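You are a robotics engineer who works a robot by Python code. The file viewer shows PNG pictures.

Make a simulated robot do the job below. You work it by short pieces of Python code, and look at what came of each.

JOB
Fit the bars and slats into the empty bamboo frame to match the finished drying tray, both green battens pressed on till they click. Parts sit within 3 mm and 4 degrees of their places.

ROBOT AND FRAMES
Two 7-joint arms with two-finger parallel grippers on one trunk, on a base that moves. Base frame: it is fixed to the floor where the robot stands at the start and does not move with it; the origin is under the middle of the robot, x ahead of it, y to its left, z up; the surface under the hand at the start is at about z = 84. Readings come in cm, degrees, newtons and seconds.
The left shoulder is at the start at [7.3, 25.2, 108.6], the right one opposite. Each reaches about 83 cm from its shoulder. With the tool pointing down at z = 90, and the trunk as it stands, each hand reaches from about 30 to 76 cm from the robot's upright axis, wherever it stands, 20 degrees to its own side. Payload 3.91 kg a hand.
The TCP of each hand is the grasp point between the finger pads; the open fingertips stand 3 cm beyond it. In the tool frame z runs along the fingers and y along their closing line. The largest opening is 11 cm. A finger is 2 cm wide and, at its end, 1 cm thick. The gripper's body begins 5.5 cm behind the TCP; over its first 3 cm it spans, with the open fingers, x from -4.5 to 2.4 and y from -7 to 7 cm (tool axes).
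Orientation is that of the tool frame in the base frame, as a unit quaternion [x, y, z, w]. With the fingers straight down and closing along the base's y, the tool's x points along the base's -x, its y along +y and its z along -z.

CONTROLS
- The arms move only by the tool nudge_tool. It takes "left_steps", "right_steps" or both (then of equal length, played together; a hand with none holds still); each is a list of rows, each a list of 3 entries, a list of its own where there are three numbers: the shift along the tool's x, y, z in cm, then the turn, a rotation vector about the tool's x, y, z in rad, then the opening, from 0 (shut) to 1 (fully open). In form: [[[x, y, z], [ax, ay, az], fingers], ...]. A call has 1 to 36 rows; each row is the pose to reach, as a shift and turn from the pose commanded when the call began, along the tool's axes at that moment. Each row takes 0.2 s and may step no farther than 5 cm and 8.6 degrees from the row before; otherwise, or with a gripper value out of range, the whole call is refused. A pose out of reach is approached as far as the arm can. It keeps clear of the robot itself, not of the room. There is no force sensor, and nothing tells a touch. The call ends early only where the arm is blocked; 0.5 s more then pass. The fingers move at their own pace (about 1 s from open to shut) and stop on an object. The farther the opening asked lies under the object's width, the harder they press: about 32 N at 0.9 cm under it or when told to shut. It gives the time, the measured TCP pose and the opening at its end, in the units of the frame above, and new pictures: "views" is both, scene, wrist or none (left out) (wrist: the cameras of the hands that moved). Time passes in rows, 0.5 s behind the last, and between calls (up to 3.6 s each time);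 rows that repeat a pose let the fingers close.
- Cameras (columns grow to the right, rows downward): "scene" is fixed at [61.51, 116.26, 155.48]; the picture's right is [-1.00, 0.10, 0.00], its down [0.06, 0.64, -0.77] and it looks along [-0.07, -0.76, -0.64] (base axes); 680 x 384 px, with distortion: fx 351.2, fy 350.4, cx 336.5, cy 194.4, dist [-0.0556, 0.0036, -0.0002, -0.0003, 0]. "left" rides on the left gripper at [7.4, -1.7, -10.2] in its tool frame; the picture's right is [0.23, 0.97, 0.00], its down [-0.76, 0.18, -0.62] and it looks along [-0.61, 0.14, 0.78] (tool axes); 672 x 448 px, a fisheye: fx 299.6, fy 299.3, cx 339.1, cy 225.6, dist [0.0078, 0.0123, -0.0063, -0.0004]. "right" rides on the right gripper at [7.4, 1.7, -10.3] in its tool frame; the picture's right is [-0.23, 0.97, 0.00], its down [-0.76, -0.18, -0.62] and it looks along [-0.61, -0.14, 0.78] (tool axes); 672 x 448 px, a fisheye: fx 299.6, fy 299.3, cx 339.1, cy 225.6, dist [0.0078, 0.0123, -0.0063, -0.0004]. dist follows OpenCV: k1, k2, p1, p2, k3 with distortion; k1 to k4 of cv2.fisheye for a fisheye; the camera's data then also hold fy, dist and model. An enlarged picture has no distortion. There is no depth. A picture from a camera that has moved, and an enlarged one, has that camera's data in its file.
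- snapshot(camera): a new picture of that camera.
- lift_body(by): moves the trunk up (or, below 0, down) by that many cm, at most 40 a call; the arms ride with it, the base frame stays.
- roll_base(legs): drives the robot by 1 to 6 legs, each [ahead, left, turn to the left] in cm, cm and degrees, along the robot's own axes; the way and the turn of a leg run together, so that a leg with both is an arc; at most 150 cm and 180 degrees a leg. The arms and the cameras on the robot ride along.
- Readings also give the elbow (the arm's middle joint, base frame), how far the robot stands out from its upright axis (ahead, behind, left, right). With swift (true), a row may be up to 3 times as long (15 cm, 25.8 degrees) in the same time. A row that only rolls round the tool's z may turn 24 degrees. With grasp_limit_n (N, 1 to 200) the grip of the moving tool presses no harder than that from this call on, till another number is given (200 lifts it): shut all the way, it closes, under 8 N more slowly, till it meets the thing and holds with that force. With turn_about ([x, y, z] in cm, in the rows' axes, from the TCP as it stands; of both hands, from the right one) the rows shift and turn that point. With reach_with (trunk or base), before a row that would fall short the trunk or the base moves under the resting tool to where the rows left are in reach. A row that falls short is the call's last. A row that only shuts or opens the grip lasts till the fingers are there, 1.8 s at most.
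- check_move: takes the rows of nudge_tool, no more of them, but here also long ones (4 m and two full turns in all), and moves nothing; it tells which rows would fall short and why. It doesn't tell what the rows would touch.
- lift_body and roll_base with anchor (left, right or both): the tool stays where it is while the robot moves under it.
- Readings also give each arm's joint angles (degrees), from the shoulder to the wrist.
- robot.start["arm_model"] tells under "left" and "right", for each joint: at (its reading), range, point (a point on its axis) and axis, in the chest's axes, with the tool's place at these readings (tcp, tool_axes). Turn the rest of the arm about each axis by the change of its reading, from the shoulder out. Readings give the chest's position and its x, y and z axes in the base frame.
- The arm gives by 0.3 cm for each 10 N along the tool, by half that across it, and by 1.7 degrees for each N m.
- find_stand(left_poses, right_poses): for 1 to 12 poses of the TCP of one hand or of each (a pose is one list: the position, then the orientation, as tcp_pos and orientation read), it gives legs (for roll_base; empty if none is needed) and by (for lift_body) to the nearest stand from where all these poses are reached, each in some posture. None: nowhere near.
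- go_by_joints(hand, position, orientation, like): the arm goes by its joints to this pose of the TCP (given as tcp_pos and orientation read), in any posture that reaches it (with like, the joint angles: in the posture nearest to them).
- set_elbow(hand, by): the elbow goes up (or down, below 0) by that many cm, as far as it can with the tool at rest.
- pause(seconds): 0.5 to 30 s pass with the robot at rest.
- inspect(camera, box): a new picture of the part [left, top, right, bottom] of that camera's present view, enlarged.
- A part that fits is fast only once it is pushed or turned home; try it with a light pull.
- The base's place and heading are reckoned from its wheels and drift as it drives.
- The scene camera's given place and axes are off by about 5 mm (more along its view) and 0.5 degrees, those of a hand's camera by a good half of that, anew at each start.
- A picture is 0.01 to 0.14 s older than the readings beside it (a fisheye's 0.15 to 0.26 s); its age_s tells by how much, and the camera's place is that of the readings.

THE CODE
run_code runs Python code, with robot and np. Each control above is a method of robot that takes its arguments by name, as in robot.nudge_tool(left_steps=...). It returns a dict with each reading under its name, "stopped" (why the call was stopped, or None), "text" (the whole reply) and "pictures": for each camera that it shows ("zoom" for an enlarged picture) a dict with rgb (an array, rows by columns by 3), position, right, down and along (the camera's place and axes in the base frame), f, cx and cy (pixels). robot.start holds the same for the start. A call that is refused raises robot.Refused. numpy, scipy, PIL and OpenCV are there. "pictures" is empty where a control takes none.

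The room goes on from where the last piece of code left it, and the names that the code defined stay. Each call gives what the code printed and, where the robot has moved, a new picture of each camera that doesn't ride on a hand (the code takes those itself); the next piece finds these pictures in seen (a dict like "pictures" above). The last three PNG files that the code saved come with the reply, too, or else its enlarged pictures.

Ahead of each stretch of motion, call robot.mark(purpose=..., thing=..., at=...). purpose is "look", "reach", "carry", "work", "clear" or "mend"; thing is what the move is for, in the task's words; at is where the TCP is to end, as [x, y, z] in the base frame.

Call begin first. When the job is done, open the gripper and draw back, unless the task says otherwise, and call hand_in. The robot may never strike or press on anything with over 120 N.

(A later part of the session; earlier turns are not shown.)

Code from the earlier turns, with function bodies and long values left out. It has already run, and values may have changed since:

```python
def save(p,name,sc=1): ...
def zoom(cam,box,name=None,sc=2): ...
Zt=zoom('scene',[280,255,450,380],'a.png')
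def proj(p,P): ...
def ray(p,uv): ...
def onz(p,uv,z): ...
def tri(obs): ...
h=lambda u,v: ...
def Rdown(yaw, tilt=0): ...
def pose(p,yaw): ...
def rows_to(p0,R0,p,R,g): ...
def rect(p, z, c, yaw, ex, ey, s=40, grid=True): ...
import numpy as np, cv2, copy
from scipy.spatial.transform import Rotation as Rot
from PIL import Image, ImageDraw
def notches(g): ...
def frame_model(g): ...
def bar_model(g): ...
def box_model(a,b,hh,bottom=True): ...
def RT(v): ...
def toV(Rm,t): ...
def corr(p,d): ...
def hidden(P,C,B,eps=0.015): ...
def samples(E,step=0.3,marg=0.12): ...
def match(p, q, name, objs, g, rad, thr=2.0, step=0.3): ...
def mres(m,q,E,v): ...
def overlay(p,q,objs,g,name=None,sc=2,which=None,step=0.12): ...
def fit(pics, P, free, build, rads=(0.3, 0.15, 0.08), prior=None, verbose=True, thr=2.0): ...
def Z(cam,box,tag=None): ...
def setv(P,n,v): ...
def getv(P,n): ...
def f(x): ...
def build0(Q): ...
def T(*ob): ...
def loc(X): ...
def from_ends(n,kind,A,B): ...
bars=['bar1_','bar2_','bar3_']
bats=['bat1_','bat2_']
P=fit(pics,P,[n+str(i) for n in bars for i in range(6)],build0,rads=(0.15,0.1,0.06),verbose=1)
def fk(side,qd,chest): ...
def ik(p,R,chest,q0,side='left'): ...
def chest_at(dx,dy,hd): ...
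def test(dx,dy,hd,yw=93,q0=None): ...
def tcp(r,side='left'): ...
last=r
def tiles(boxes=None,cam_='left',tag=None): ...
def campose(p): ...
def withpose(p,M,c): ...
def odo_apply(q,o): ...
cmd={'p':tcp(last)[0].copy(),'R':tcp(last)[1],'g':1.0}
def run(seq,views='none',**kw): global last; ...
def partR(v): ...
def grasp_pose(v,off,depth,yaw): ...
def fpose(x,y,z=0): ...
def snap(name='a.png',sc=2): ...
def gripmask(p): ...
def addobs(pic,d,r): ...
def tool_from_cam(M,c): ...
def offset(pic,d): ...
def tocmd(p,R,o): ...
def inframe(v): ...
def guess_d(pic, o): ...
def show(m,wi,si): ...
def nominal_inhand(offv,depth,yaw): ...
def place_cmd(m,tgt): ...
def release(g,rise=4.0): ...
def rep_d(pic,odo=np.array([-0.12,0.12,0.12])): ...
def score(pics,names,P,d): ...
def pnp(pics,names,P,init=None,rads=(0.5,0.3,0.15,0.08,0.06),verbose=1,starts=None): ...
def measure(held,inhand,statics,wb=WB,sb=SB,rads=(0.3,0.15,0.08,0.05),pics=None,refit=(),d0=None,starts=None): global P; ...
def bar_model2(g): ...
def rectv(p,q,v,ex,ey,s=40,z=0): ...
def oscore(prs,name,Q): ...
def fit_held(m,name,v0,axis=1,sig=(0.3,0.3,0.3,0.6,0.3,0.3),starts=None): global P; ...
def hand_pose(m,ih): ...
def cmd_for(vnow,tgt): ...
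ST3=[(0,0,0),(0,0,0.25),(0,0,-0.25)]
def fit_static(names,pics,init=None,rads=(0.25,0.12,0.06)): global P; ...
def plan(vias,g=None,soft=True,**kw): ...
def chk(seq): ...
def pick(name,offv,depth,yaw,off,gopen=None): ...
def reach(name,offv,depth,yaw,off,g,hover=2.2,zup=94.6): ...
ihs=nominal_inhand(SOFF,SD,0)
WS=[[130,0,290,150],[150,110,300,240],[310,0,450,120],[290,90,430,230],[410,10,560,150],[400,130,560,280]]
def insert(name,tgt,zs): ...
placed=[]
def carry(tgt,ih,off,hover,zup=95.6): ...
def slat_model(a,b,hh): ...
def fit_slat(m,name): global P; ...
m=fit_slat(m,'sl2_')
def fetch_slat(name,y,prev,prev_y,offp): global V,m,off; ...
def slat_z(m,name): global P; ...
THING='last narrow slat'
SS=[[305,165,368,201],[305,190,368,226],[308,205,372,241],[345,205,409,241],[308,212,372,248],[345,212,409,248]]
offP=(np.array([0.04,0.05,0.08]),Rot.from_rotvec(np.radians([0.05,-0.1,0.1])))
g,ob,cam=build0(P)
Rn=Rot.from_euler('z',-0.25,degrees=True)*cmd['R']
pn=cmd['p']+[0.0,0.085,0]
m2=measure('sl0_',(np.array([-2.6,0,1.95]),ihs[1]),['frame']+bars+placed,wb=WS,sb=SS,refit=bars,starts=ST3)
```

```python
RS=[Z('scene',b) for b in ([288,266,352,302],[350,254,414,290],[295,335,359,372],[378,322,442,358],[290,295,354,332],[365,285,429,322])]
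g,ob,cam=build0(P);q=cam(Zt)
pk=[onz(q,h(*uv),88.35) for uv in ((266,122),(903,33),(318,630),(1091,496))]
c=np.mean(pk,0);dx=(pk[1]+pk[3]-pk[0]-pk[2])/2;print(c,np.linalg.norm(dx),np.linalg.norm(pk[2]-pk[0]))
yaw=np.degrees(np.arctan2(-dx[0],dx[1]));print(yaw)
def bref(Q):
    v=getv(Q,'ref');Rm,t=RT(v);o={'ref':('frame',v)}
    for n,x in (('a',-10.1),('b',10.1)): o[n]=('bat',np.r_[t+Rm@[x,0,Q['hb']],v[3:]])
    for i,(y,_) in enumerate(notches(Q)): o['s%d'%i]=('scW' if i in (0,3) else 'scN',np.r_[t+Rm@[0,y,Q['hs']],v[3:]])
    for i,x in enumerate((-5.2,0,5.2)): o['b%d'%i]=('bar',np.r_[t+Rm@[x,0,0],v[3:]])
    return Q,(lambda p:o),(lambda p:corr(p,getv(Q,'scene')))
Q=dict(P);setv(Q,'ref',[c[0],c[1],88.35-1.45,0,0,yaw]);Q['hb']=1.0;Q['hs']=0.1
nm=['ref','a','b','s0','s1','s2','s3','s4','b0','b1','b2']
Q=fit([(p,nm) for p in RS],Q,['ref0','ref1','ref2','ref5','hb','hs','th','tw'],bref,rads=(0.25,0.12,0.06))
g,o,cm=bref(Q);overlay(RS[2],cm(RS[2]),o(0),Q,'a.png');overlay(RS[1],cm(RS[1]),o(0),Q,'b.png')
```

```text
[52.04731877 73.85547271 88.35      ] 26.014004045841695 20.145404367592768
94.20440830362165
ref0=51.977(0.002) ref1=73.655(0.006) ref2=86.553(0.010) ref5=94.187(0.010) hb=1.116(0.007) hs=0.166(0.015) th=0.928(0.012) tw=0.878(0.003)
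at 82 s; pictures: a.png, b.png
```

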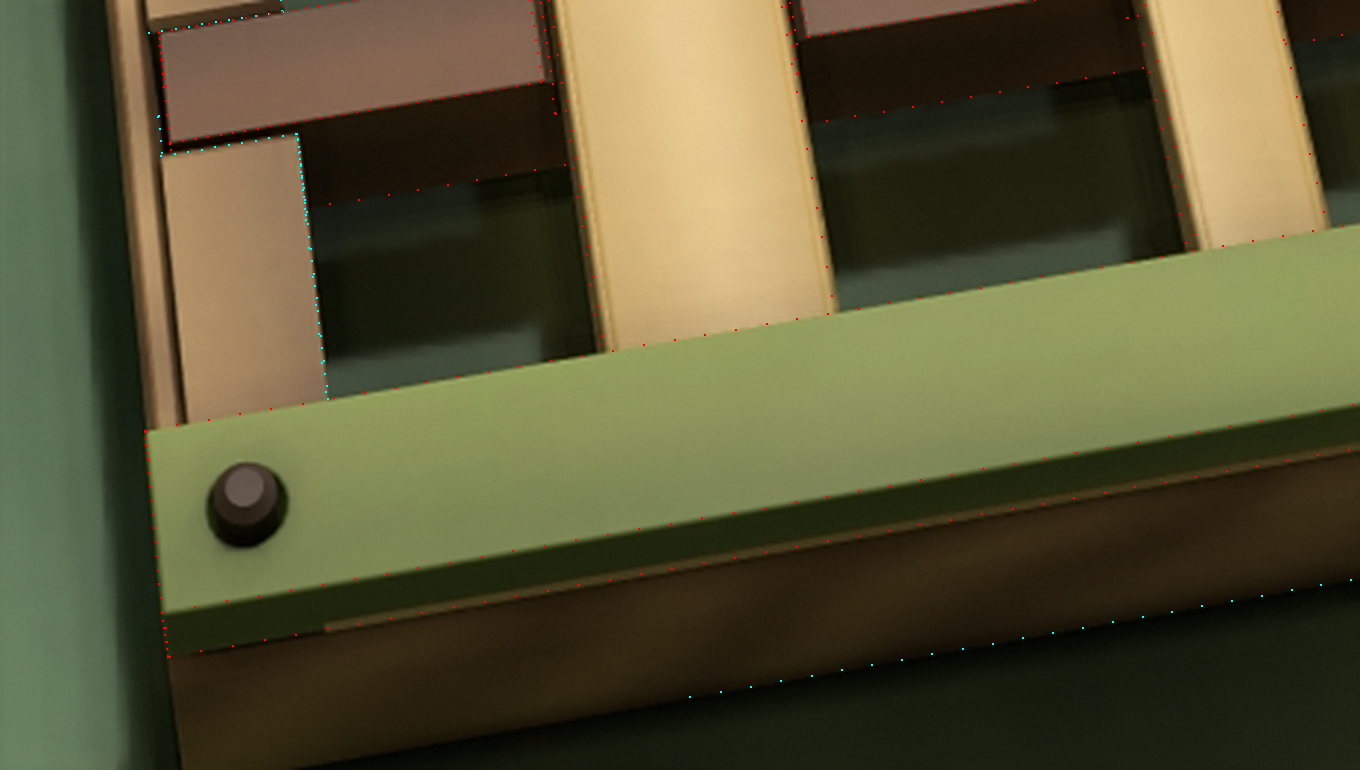

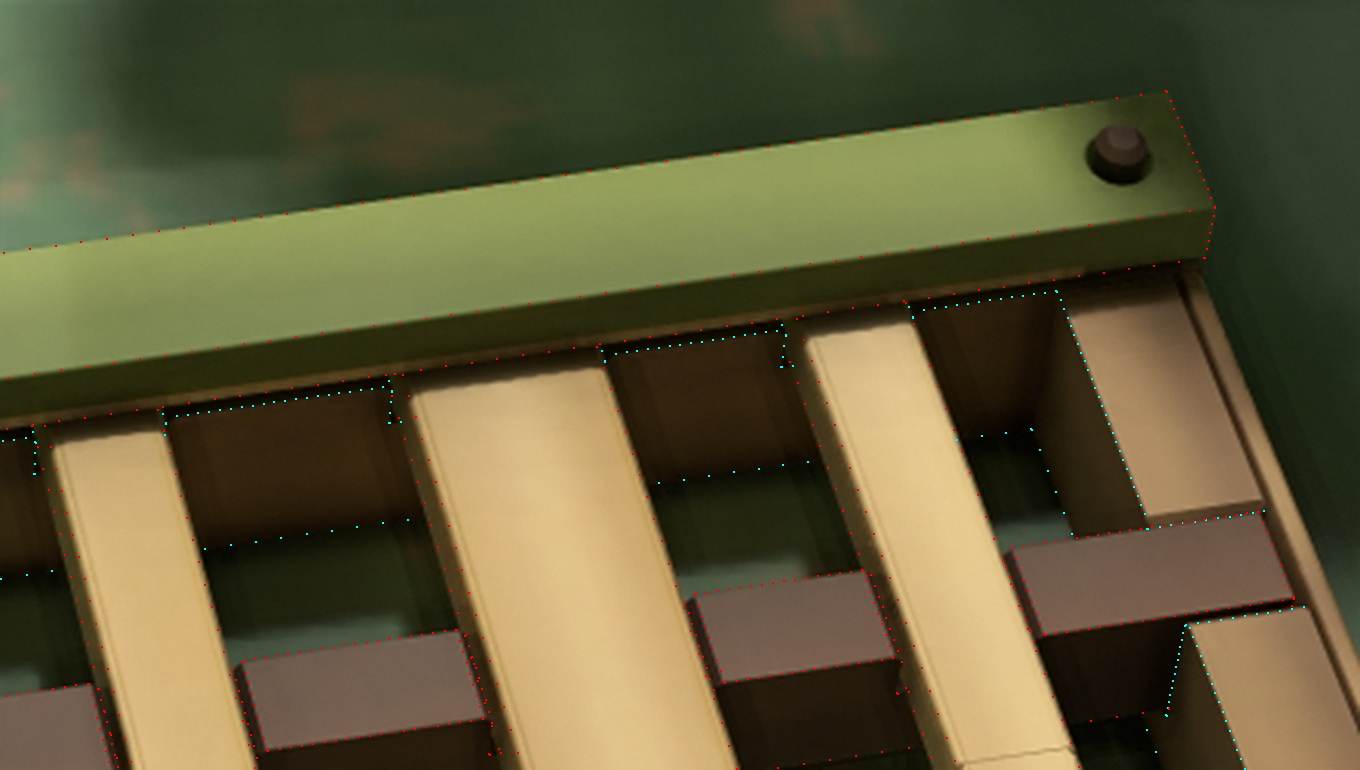

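```python
release(0.18);placed.append('sl0_')
P['th']=0.9
THING='first green batten'
BD=0.8
r=reach('bat1_',[0,0,0],BD,90,(np.array([-0.08,0.1,0.12]),Rot.from_rotvec(np.radians([0,-0.1,-0.1]))),0.255,hover=2.0,zup=94.0)
s=snap()
S=tiles([[305,165,368,201],[345,165,408,201],[305,190,368,226],[345,190,408,226],[308,212,372,248],[345,212,409,248]],'scene','s')
setv(P,'sl0_',fpose(0.03,9.72,0.12))
for n,x in zip(bars,(-5.15,-0.05,5.2)): setv(P,n,fpose(x,-0.02,0)+np.array([0,0,0,0,0,0.25 if x>1 else 0]))
PB3=[[130,0,310,240],[310,0,450,130],[280,100,440,260],[420,20,600,170],[400,140,600,300]]
V=tiles(PB3,tag='v')
d=pnp(V,['frame','bat1_','bat2_'],P,init=rep_d(V[0]),starts=ST3);addobs(V[0],d,last);off=offset(V[0],d)
g,ob,cam=build0(P);overlay(V[3],corr(V[3],d),ob(0),P,'b.png');overlay(S[3],cam(S[3]),ob(0),P,'c.png')
```

```text
rows 1 stopped None | t 82.1 tcp [46.14 48.46 89.6 ] err [ 0.13 -0.03 -0.15] [-0.07  0.03  0.29] w 1.98 q [-38.9, 64.0, 77.8, 117.3, 84.9, -99.4, 22.8] chest [8.06, -0.65, 109.59]
rows 16 stopped None | t 85.8 tcp [66.97 39.83 90.93] err [-0.08 -0.08  0.02] [-0.04 -0.26 -0.04] w 2.81 q [-43.6, 105.0, 72.3, 81.2, 94.3, -87.9, 116.5] chest [8.04, -0.65, 109.63]
elbow [37.62, 49.51, 110.61]
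pnp scores [198, 198, 198] [ 0.02  0.5  -0.06  0.1   0.04  0.15]
tool world [66.91 39.91 91.03] offset [-0.14  0.    0.12] [-0.24 -0.16  0.06]
at 86 s; pictures: scene, a.png, b.png, c.png
```

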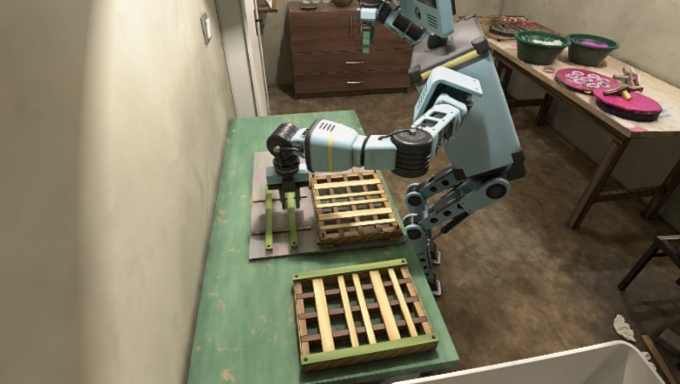

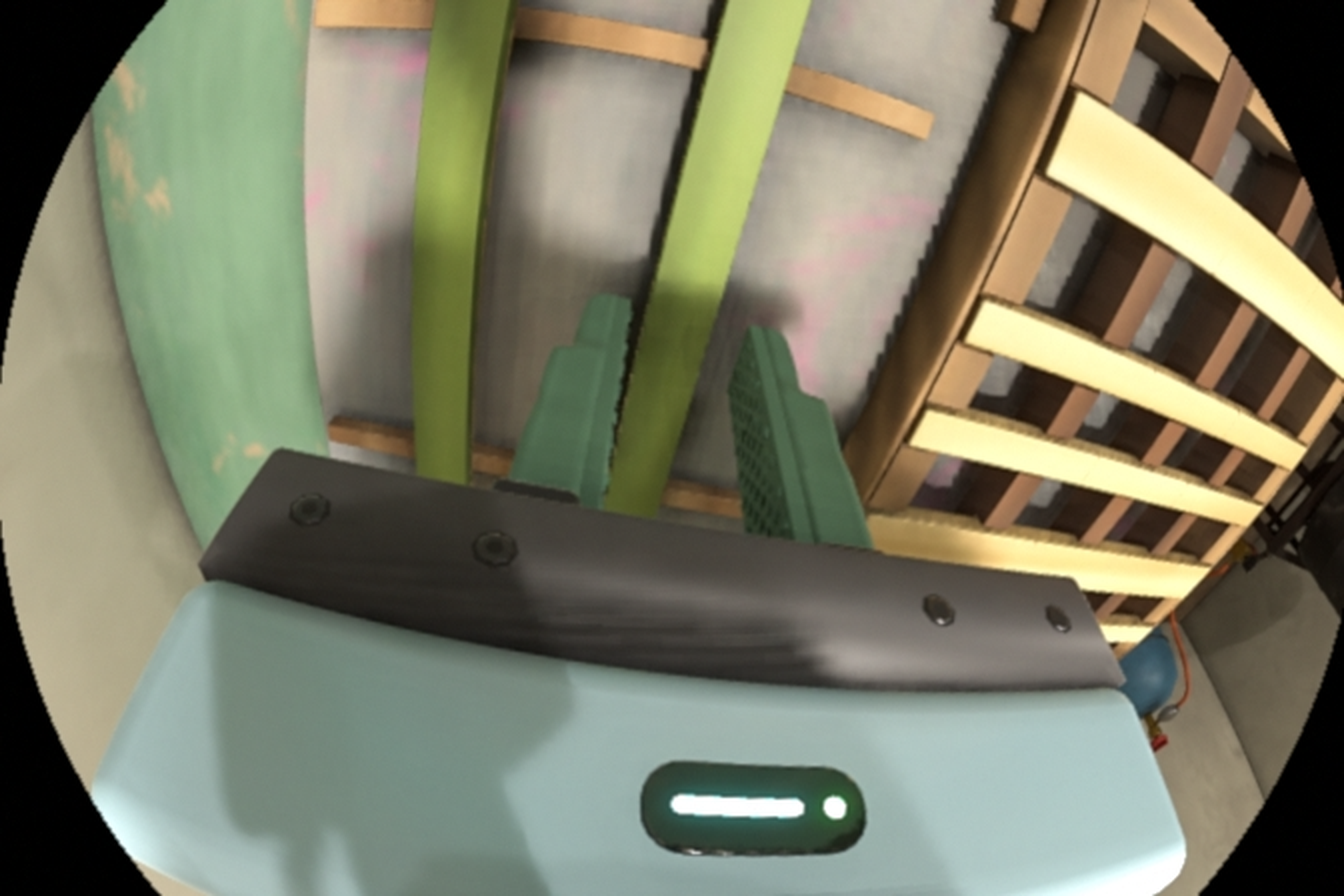

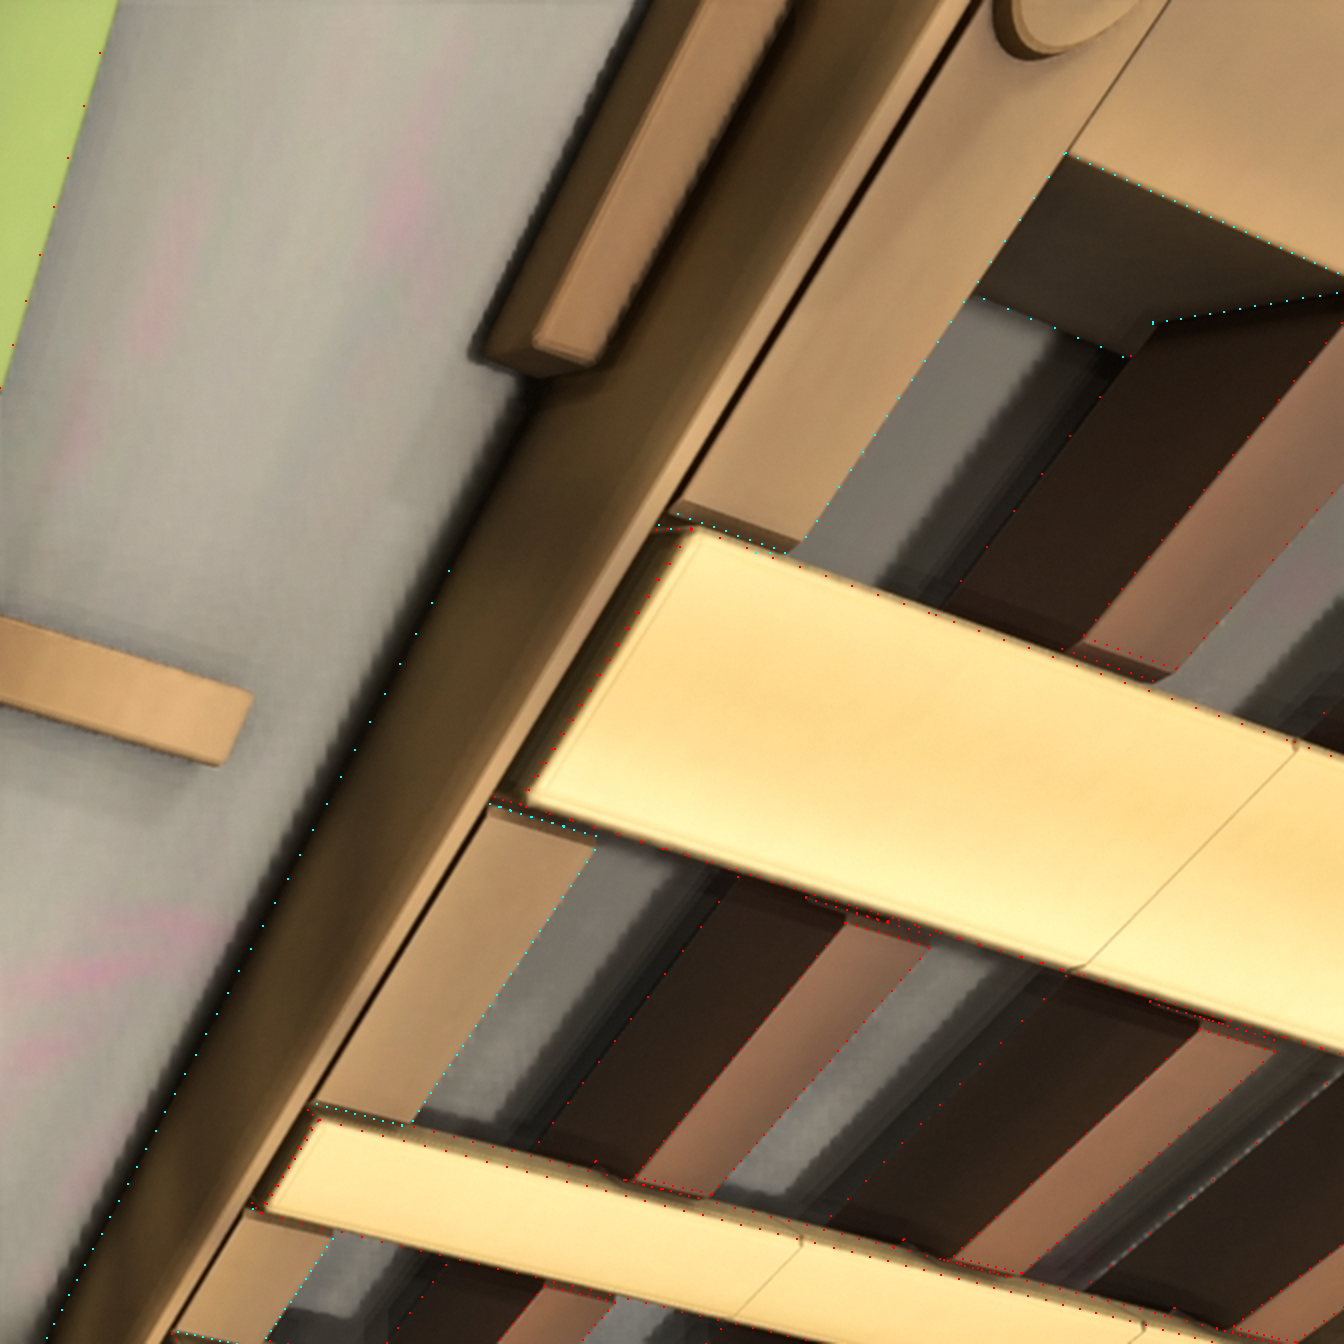

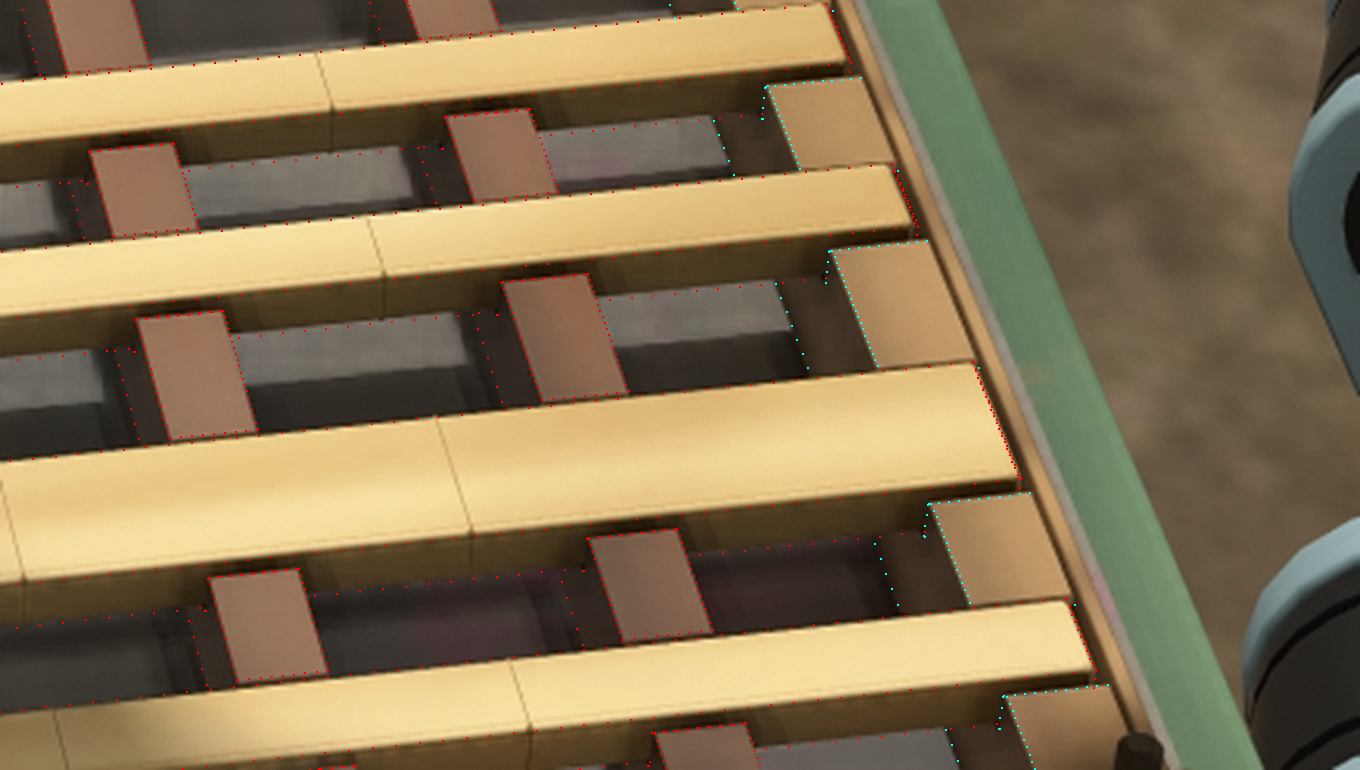

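```python
r=pick('bat1_',[0,0,0],BD,90,off)
assert 1.55<r['left_gripper_width']<1.9
ihb=nominal_inhand([0,0,0],BD,90)
SBt=[[262,175,326,211],[262,215,326,251]]
def inhand_at_grasp(name,statics):
    global P
    V=tiles(PB3,tag='v');S=tiles(SBt,'scene','s')
    d=pnp(V,statics,P,init=rep_d(V[0]),starts=ST3);addobs(V[0],d,last);o=offset(V[0],d)
    mm=dict(V=V,S=S,d=d,off=o);v0=getv(P,name);print('before',v0.round(2))
    fit_held(mm,name,v0,sig=(0.2,0.05,0.1,0.3,0.3,0.3),starts=[(0,0,0),(0,0.1,0)]);print('after',getv(P,name).round(2))
    print('rot in hand',np.degrees((mm['inhand'][1]*ihb[1].inv()).as_rotvec()).round(2))
    return mm
mg=inhand_at_grasp('bat1_',['frame','bat2_']+bars)
show(mg,[1,3],[1])
```

```text
rows 6 stopped None | t 87.7 tcp [67.07 40.03 89.03] err [-0.05  0.02  0.12] [ 0.12 -0.4   0.2 ] w 1.7 q [-45.1, 105.1, 70.8, 81.3, 94.0, -85.1, 116.6] chest [8.04, -0.65, 109.63]
pnp scores [277, 277, 89] [-0.02  0.52  0.02  0.14  0.02 -0.01]
tool world [66.94 40.14 89.08] offset [-0.18  0.13  0.17] [ 0.02 -0.32  0.25]
before [6.697e+01 4.001e+01 8.683e+01 5.000e-02 0.000e+00 3.020e+00]
   [38. 48.] [17.83  0.1  -0.98  0.07 -0.08  0.07]
   [38. 48.] [17.83  0.1  -0.98  0.07 -0.08  0.07]
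in hand [ 0.14 -0.01  2.22]
after [ 6.697e+01  4.001e+01  8.686e+01  7.000e-02 -8.000e-02  3.020e+00]
rot in hand [-0.09  0.23  0.19]
at 88 s; pictures: scene, a.png, b.png, c.png
```

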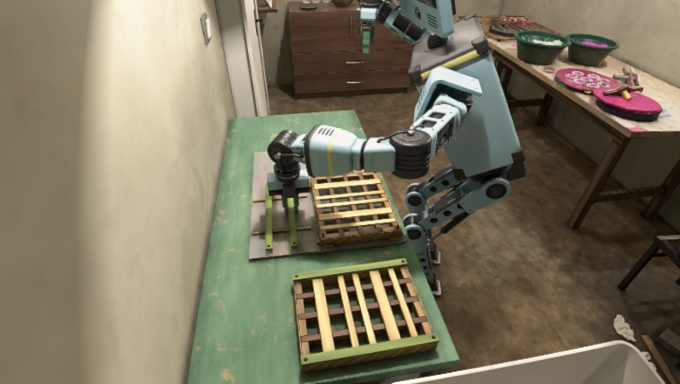

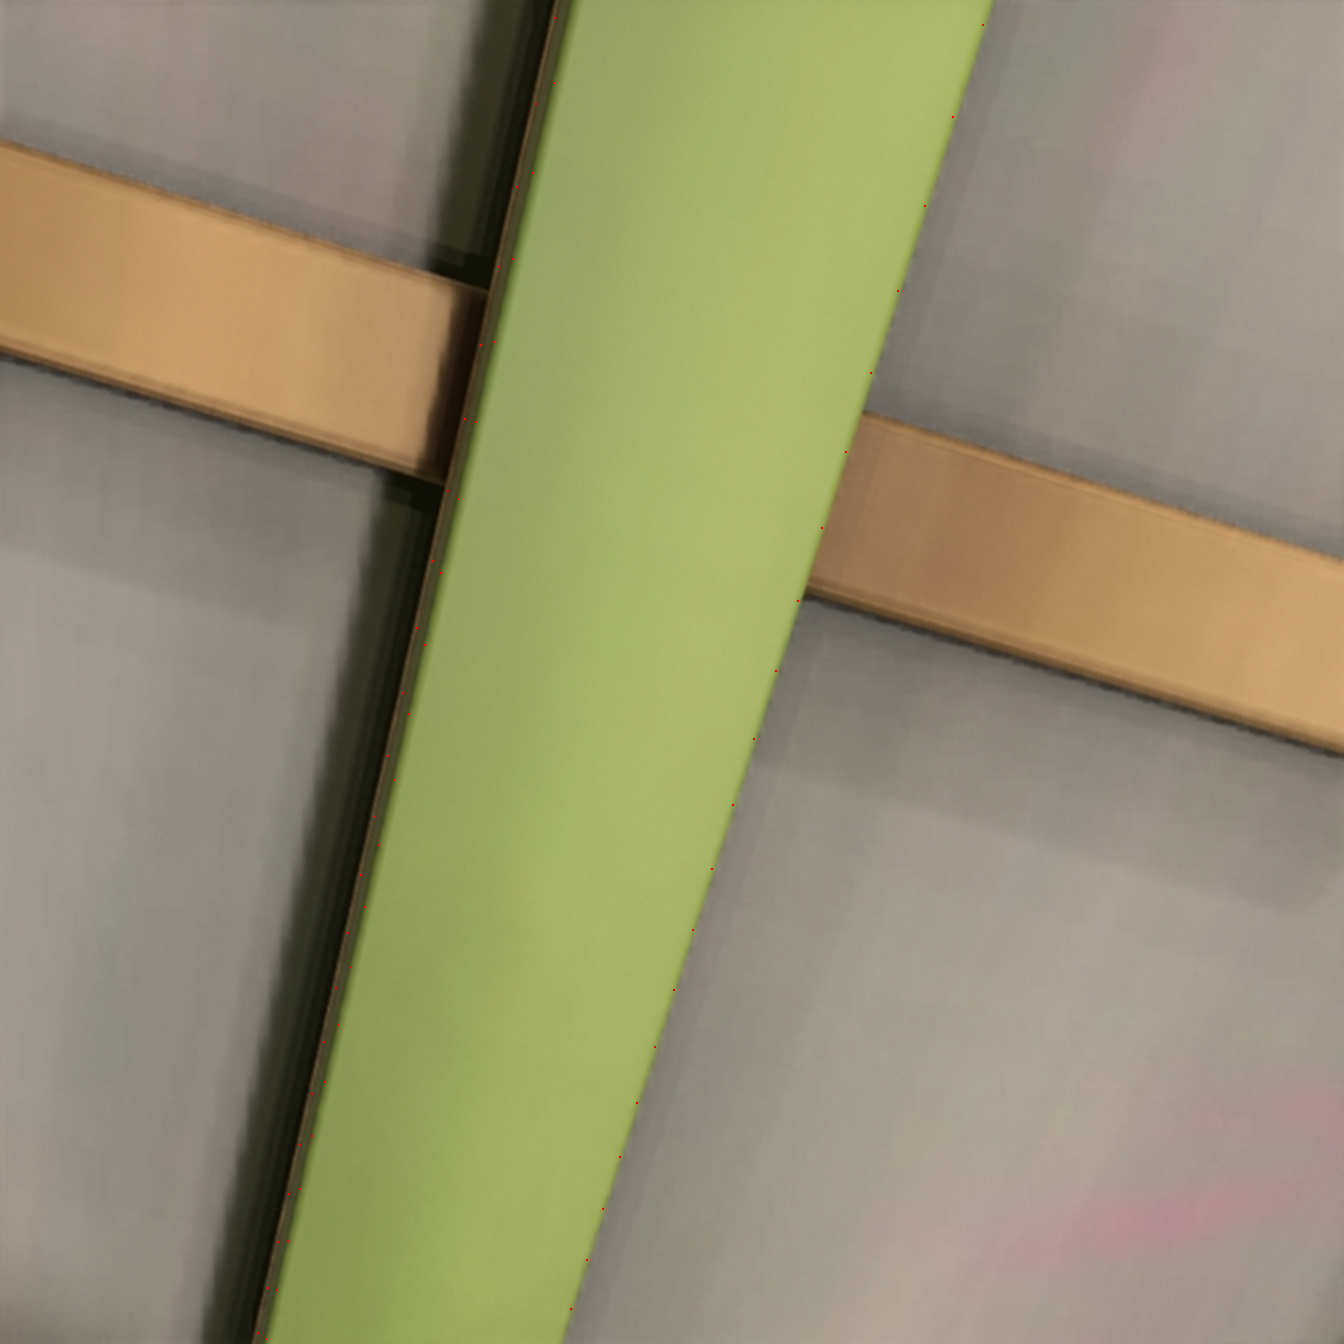

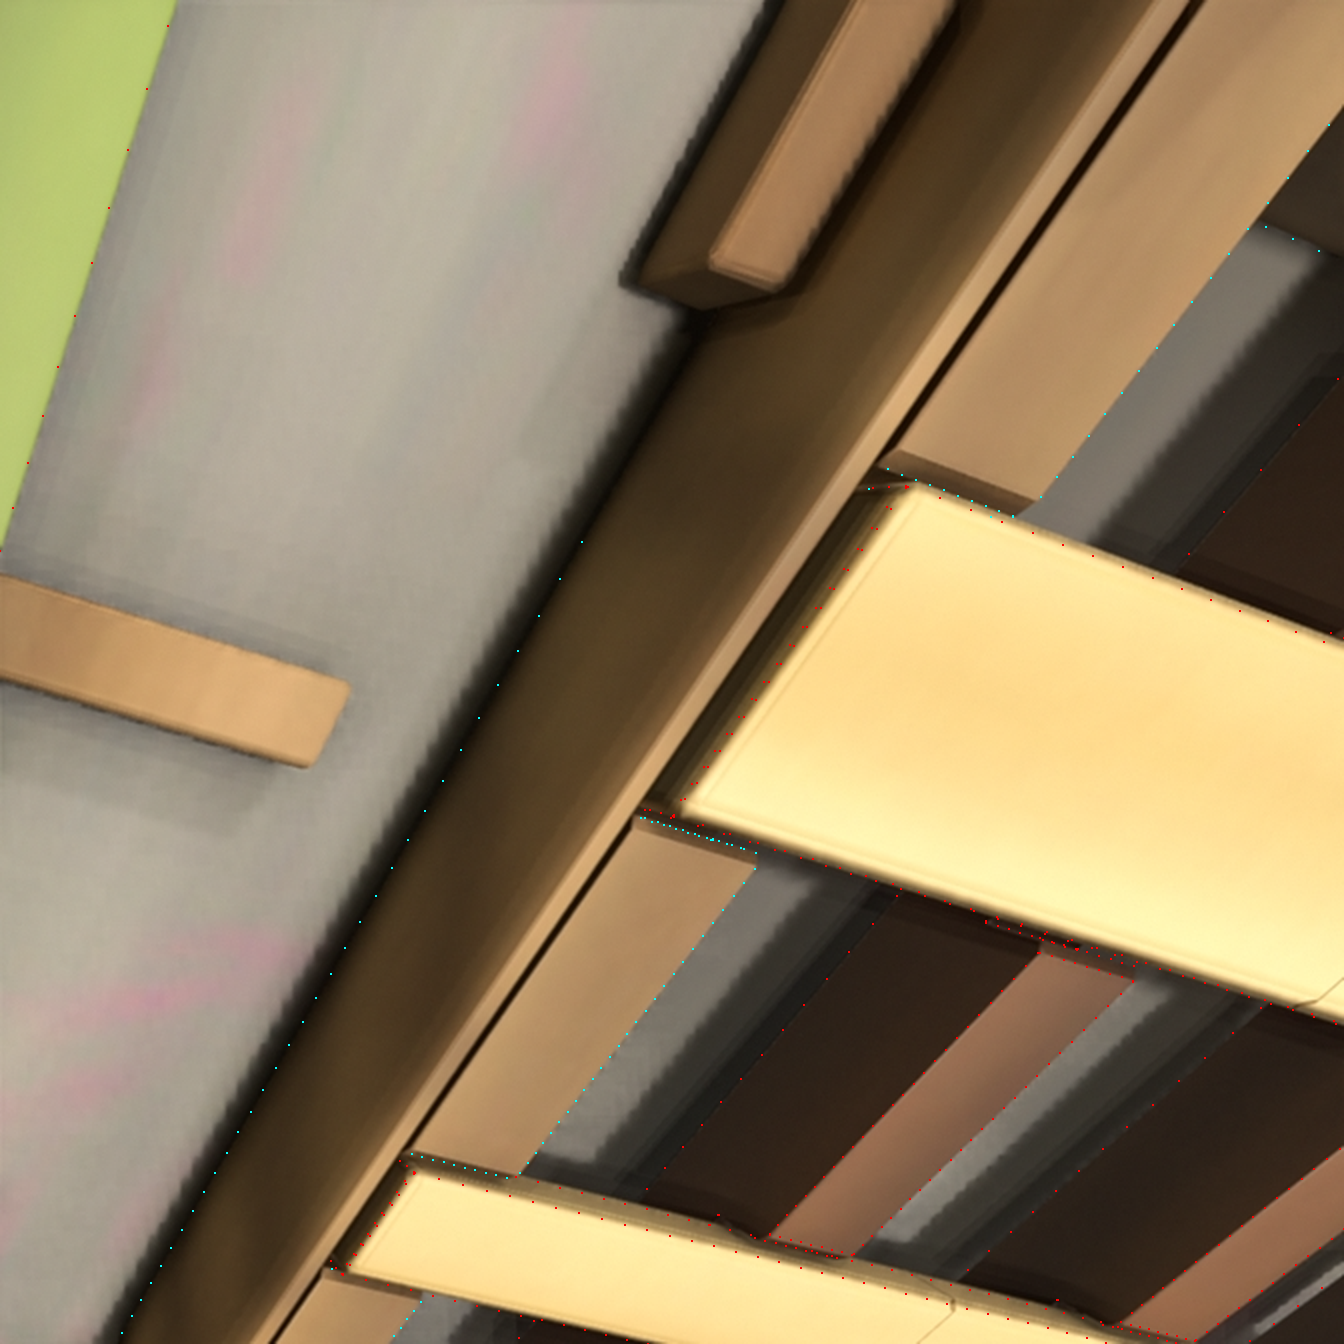

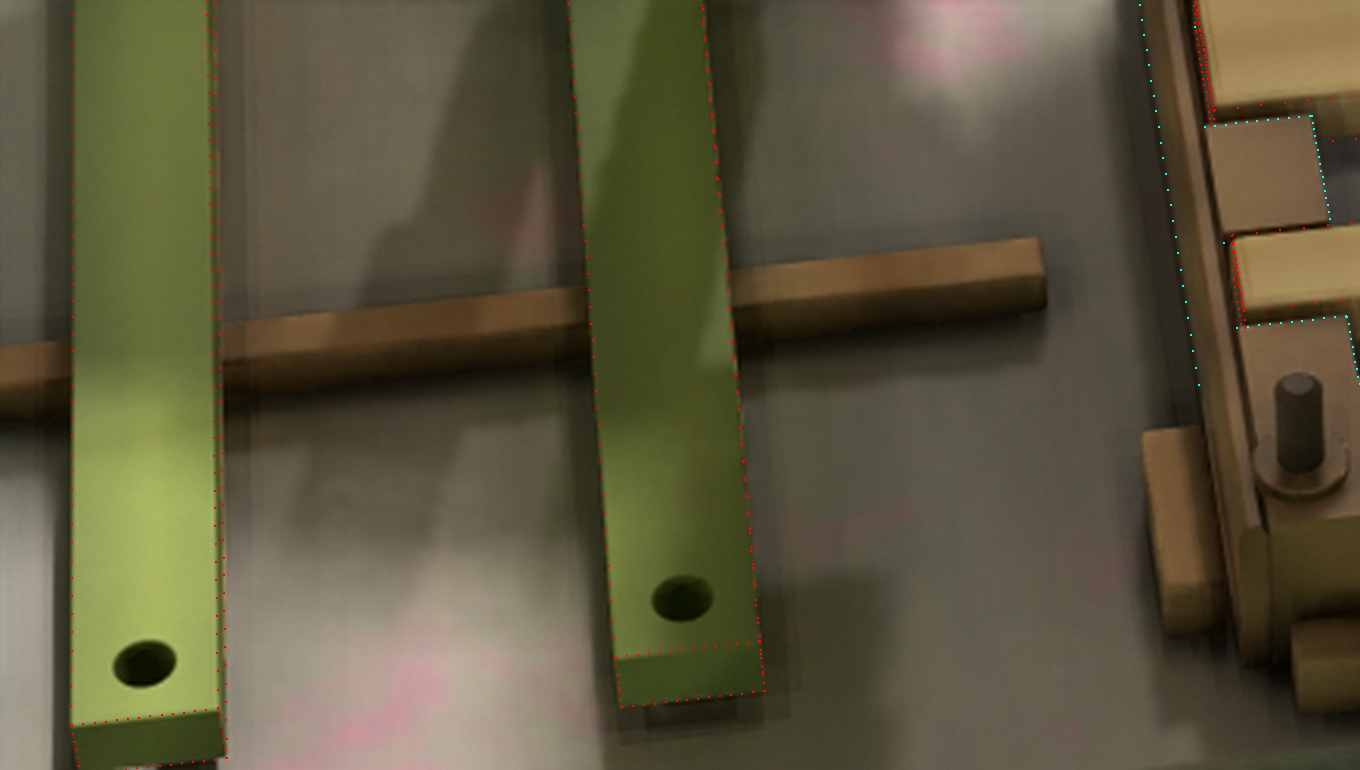

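```python
offp=(np.array([-0.08,0.1,0.15]),Rot.from_rotvec(np.radians([-0.05,-0.25,0.1])))
r=carry(fpose(10.1,0,1.1),mg['inhand'],offp,1.8,zup=94.8)
WT=[[310,0,450,130],[290,90,430,230],[400,0,560,160],[400,130,560,290],[200,0,340,140],[500,80,640,240]]
ST=[[295,160,359,196],[295,188,359,224],[298,214,362,250],[345,165,408,201],[345,212,409,248]]
def meas_bat(name,ih,sb,statics):
    global P
    V=tiles(WT,tag='w');S=tiles(sb,'scene','s');d=rep_d(V[0])
    mm=dict(V=V,S=S,d=d);setv(P,name,hand_pose(mm,ih))
    mm['d']=d=pnp(V,statics,P,init=d,starts=ST3);addobs(V[0],d,last);mm['off']=offset(V[0],d)
    v0=hand_pose(mm,ih);print('by hand',inframe(v0).round(2))
    fit_held(mm,name,v0,sig=(0.1,0.03,0.15,0.3,0.3,0.3),starts=[(0,0,0),(0,0.12,0),(0,-0.12,0),(0,0,0.4),(0,0,-0.4)])
    return mm
m=meas_bat('bat1_',mg['inhand'],ST,['frame']+bars+placed)
def pegov(p,q,name):
    g,ob,cam=build0(P);im=overlay(p,q,ob(0),P);dd=ImageDraw.Draw(im);Rm,t=RT(getv(P,'frame'))
    th=np.linspace(0,2*np.pi,24)
    for sx in (-1,1):
        for sy in (-1,1):
            for z,rr in ((1.55,0.15),(1.35,0.28)):
                for u,v in (proj(q,np.stack([sx*10.1+rr*np.cos(th),sy*13.1+rr*np.sin(th),0*th+z],1)@Rm.T+t)+.5)*2-.5:
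                    if abs(u)<3000 and abs(v)<3000: dd.point((u,v),fill='yellow')
    for n in bats:
        R2,t2=RT(getv(P,n))
        for sy in (-1,1):
            for u,v in (proj(q,np.stack([0.35*np.cos(th),sy*13.1+0.35*np.sin(th),0*th],1)@R2.T+t2)+.5)*2-.5:
                if abs(u)<3000 and abs(v)<3000: dd.point((u,v),fill='white')
    im.save(name)
g,ob,cam=build0(P)
pegov(m['S'][2],cam(m['S'][2]),'a.png');pegov(m['S'][0],cam(m['S'][0]),'b.png');pegov(m['V'][0],corr(m['V'][0],m['d']),'c.png')
```

```text
rows 8 stopped None | t 89.5 tcp [59.32 39.56 92.79] err [ 0.01  0.02 -0.01] [-0.21 -0.09  0.12] w 1.7 q [-35.1, 92.6, 70.3, 101.2, 91.8, -94.2, 124.7] chest [8.04, -0.66, 109.63]
elbow [32.02, 53.14, 109.24]
pnp scores [752, 752, 367] [-0.23  0.62 -0.    0.22  0.17 -0.03]
tool world [59.24 39.74 92.97] offset [-0.07  0.19  0.16] [-0.43 -0.08  0.22]
by hand [10.11  0.08  2.91 -0.37  0.19  0.12]
   [42. 56.] [10.11  0.09  2.92 -0.64 -0.06  0.14]
   [42. 56.] [10.11  0.09  2.92 -0.64 -0.06  0.14]
   [42. 56.] [10.11  0.09  2.92 -0.64 -0.06  0.14]
   [42. 56.] [10.11  0.09  2.92 -0.64 -0.06  0.14]
in hand [ 0.13 -0.01  2.21]
at 90 s; pictures: scene, a.png, b.png, c.png
```

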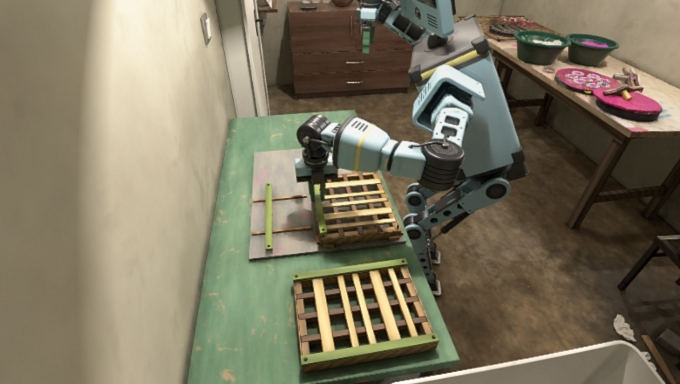

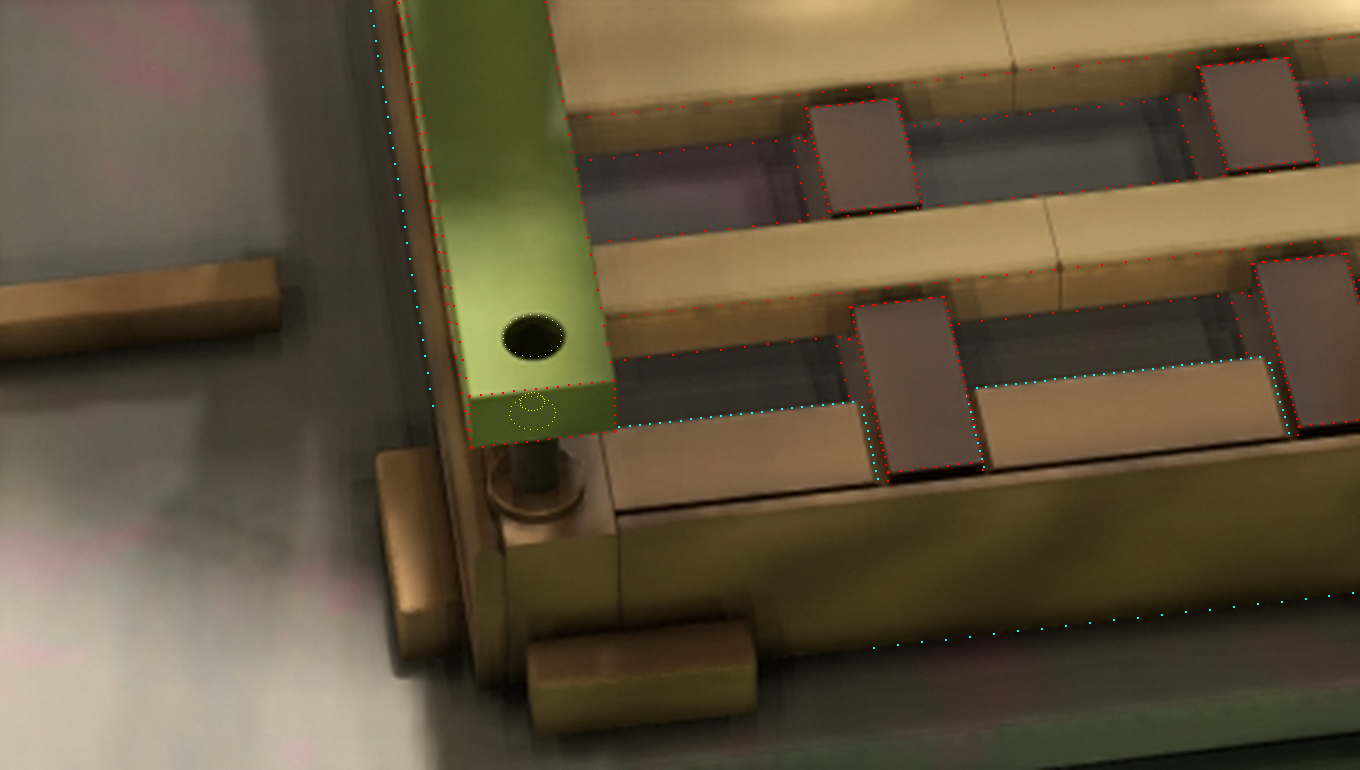

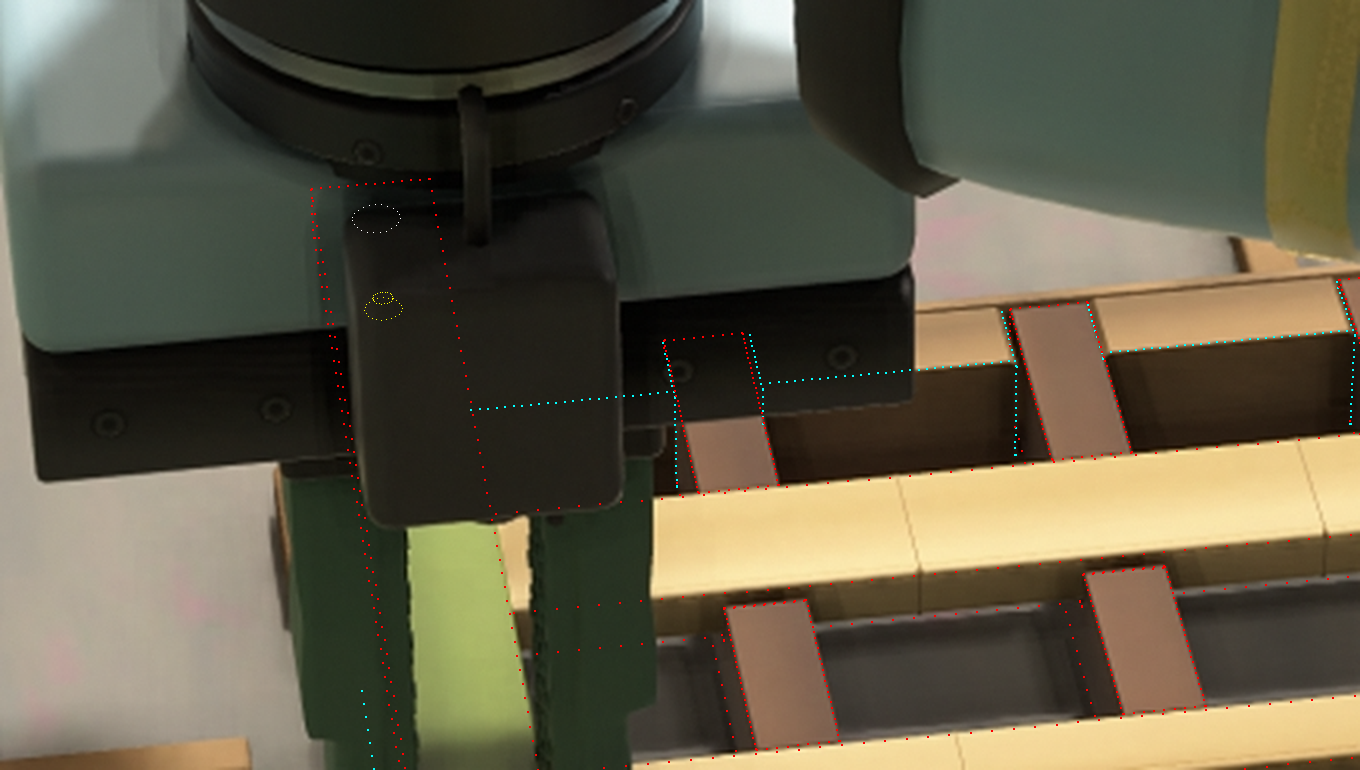

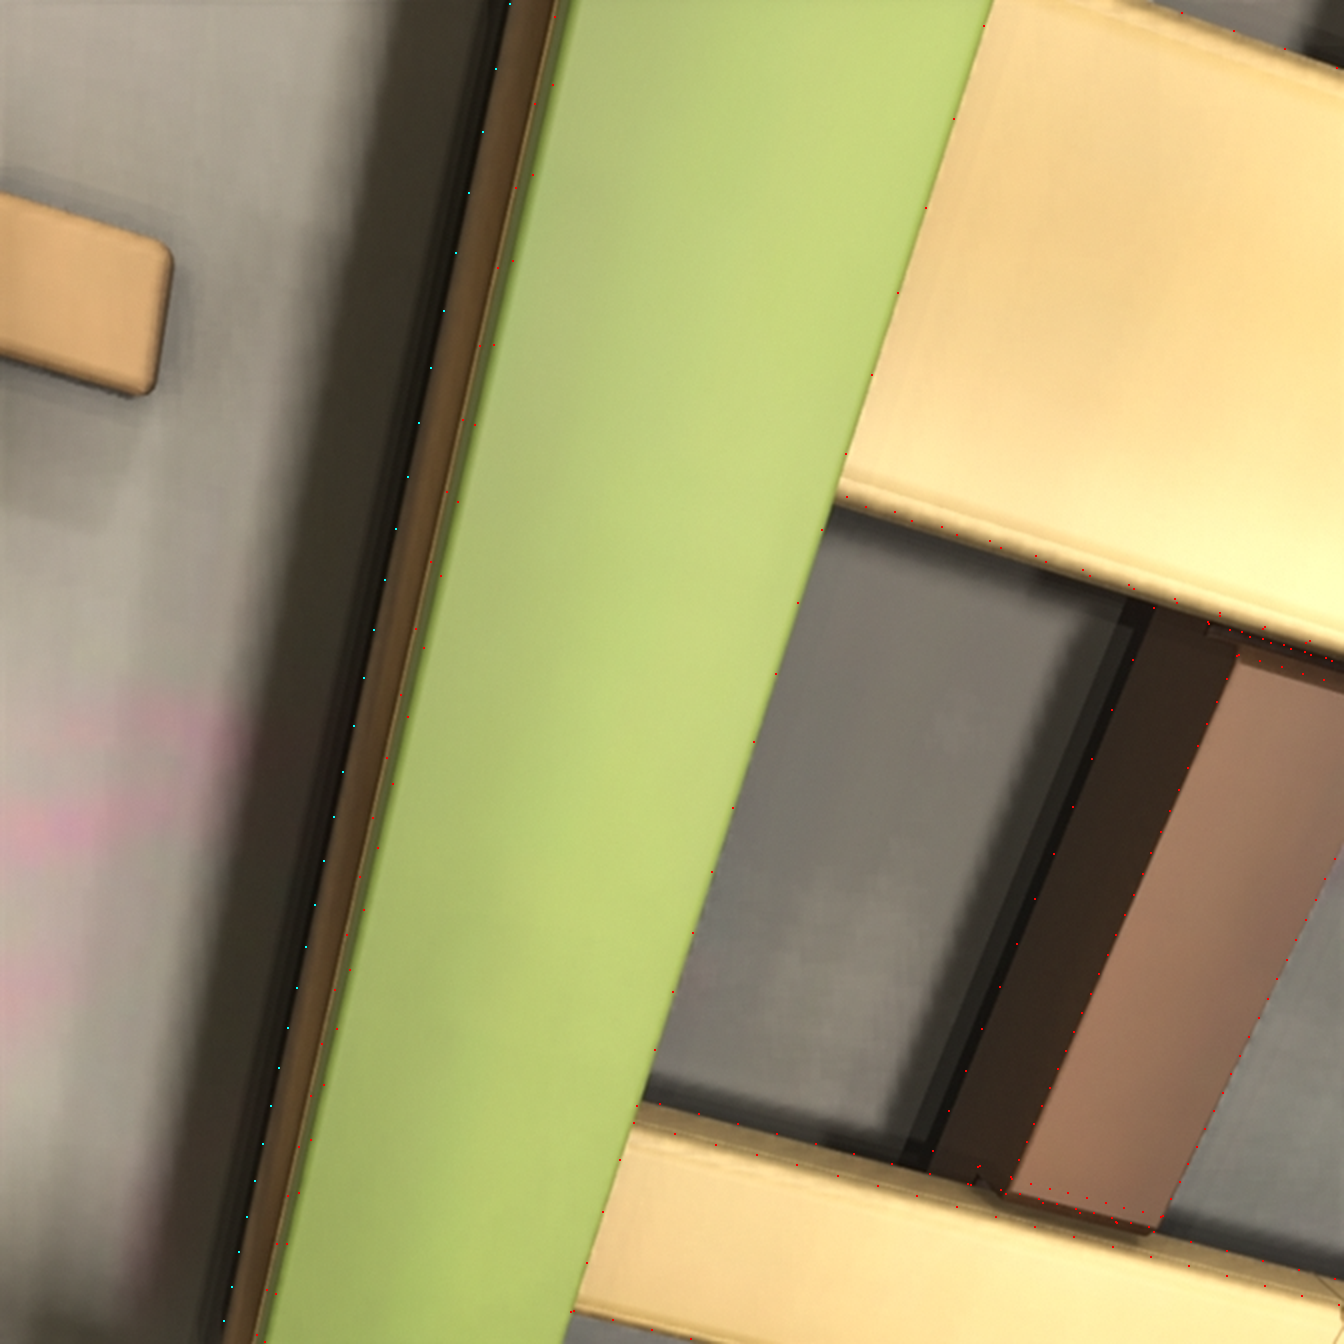

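```python
setv(P,'bat1_',fpose(10.11,0.065,2.9)+np.array([0,0,0,-0.5,0,0.13]))
r=insert('bat1_',fpose(10.1,0,1.65),(0.9,0.72,0.5,0.26,0.07,0))
m=meas_bat('bat1_',m['inhand'],ST,['frame']+bars+placed)
g,ob,cam=build0(P)
pegov(m['S'][2],cam(m['S'][2]),'a.png');pegov(m['V'][0],corr(m['V'][0],m['d']),'c.png')
```

```text
delta [-0.01 -0.08 -1.25] [ 0.5   0.03 -0.13]
rows 6 stopped None | t 91.2 tcp [59.41 39.27 91.58] err [ 0.1  -0.19  0.03] [-0.14 -0.18  0.33] w 1.7 q [-35.9, 92.7, 69.0, 101.6, 91.0, -92.4, 125.2] chest [8.05, -0.65, 109.63]
pnp scores [666, 666, 351] [-0.1   0.58  0.09  0.21  0.1   0.04]
tool world [59.26 39.63 91.59] offset [-0.05  0.17  0.04] [-0.44 -0.14  0.34]
by hand [10.12 -0.    1.55 -0.15 -0.11  0.13]
   [46. 57.] [ 1.014e+01 -1.000e-02  1.650e+00 -7.000e-02 -3.700e-01  1.300e-01]
   [46. 57.] [ 1.014e+01 -1.000e-02  1.650e+00 -8.000e-02 -3.700e-01  1.300e-01]
   [46. 57.] [ 1.014e+01 -1.000e-02  1.650e+00 -8.000e-02 -3.700e-01  1.300e-01]
   [46. 57.] [ 1.014e+01 -1.000e-02  1.650e+00 -6.000e-02 -3.700e-01  1.300e-01]
in hand [ 0.14 -0.03  2.1 ]
at 91 s; pictures: scene, a.png, c.png
```

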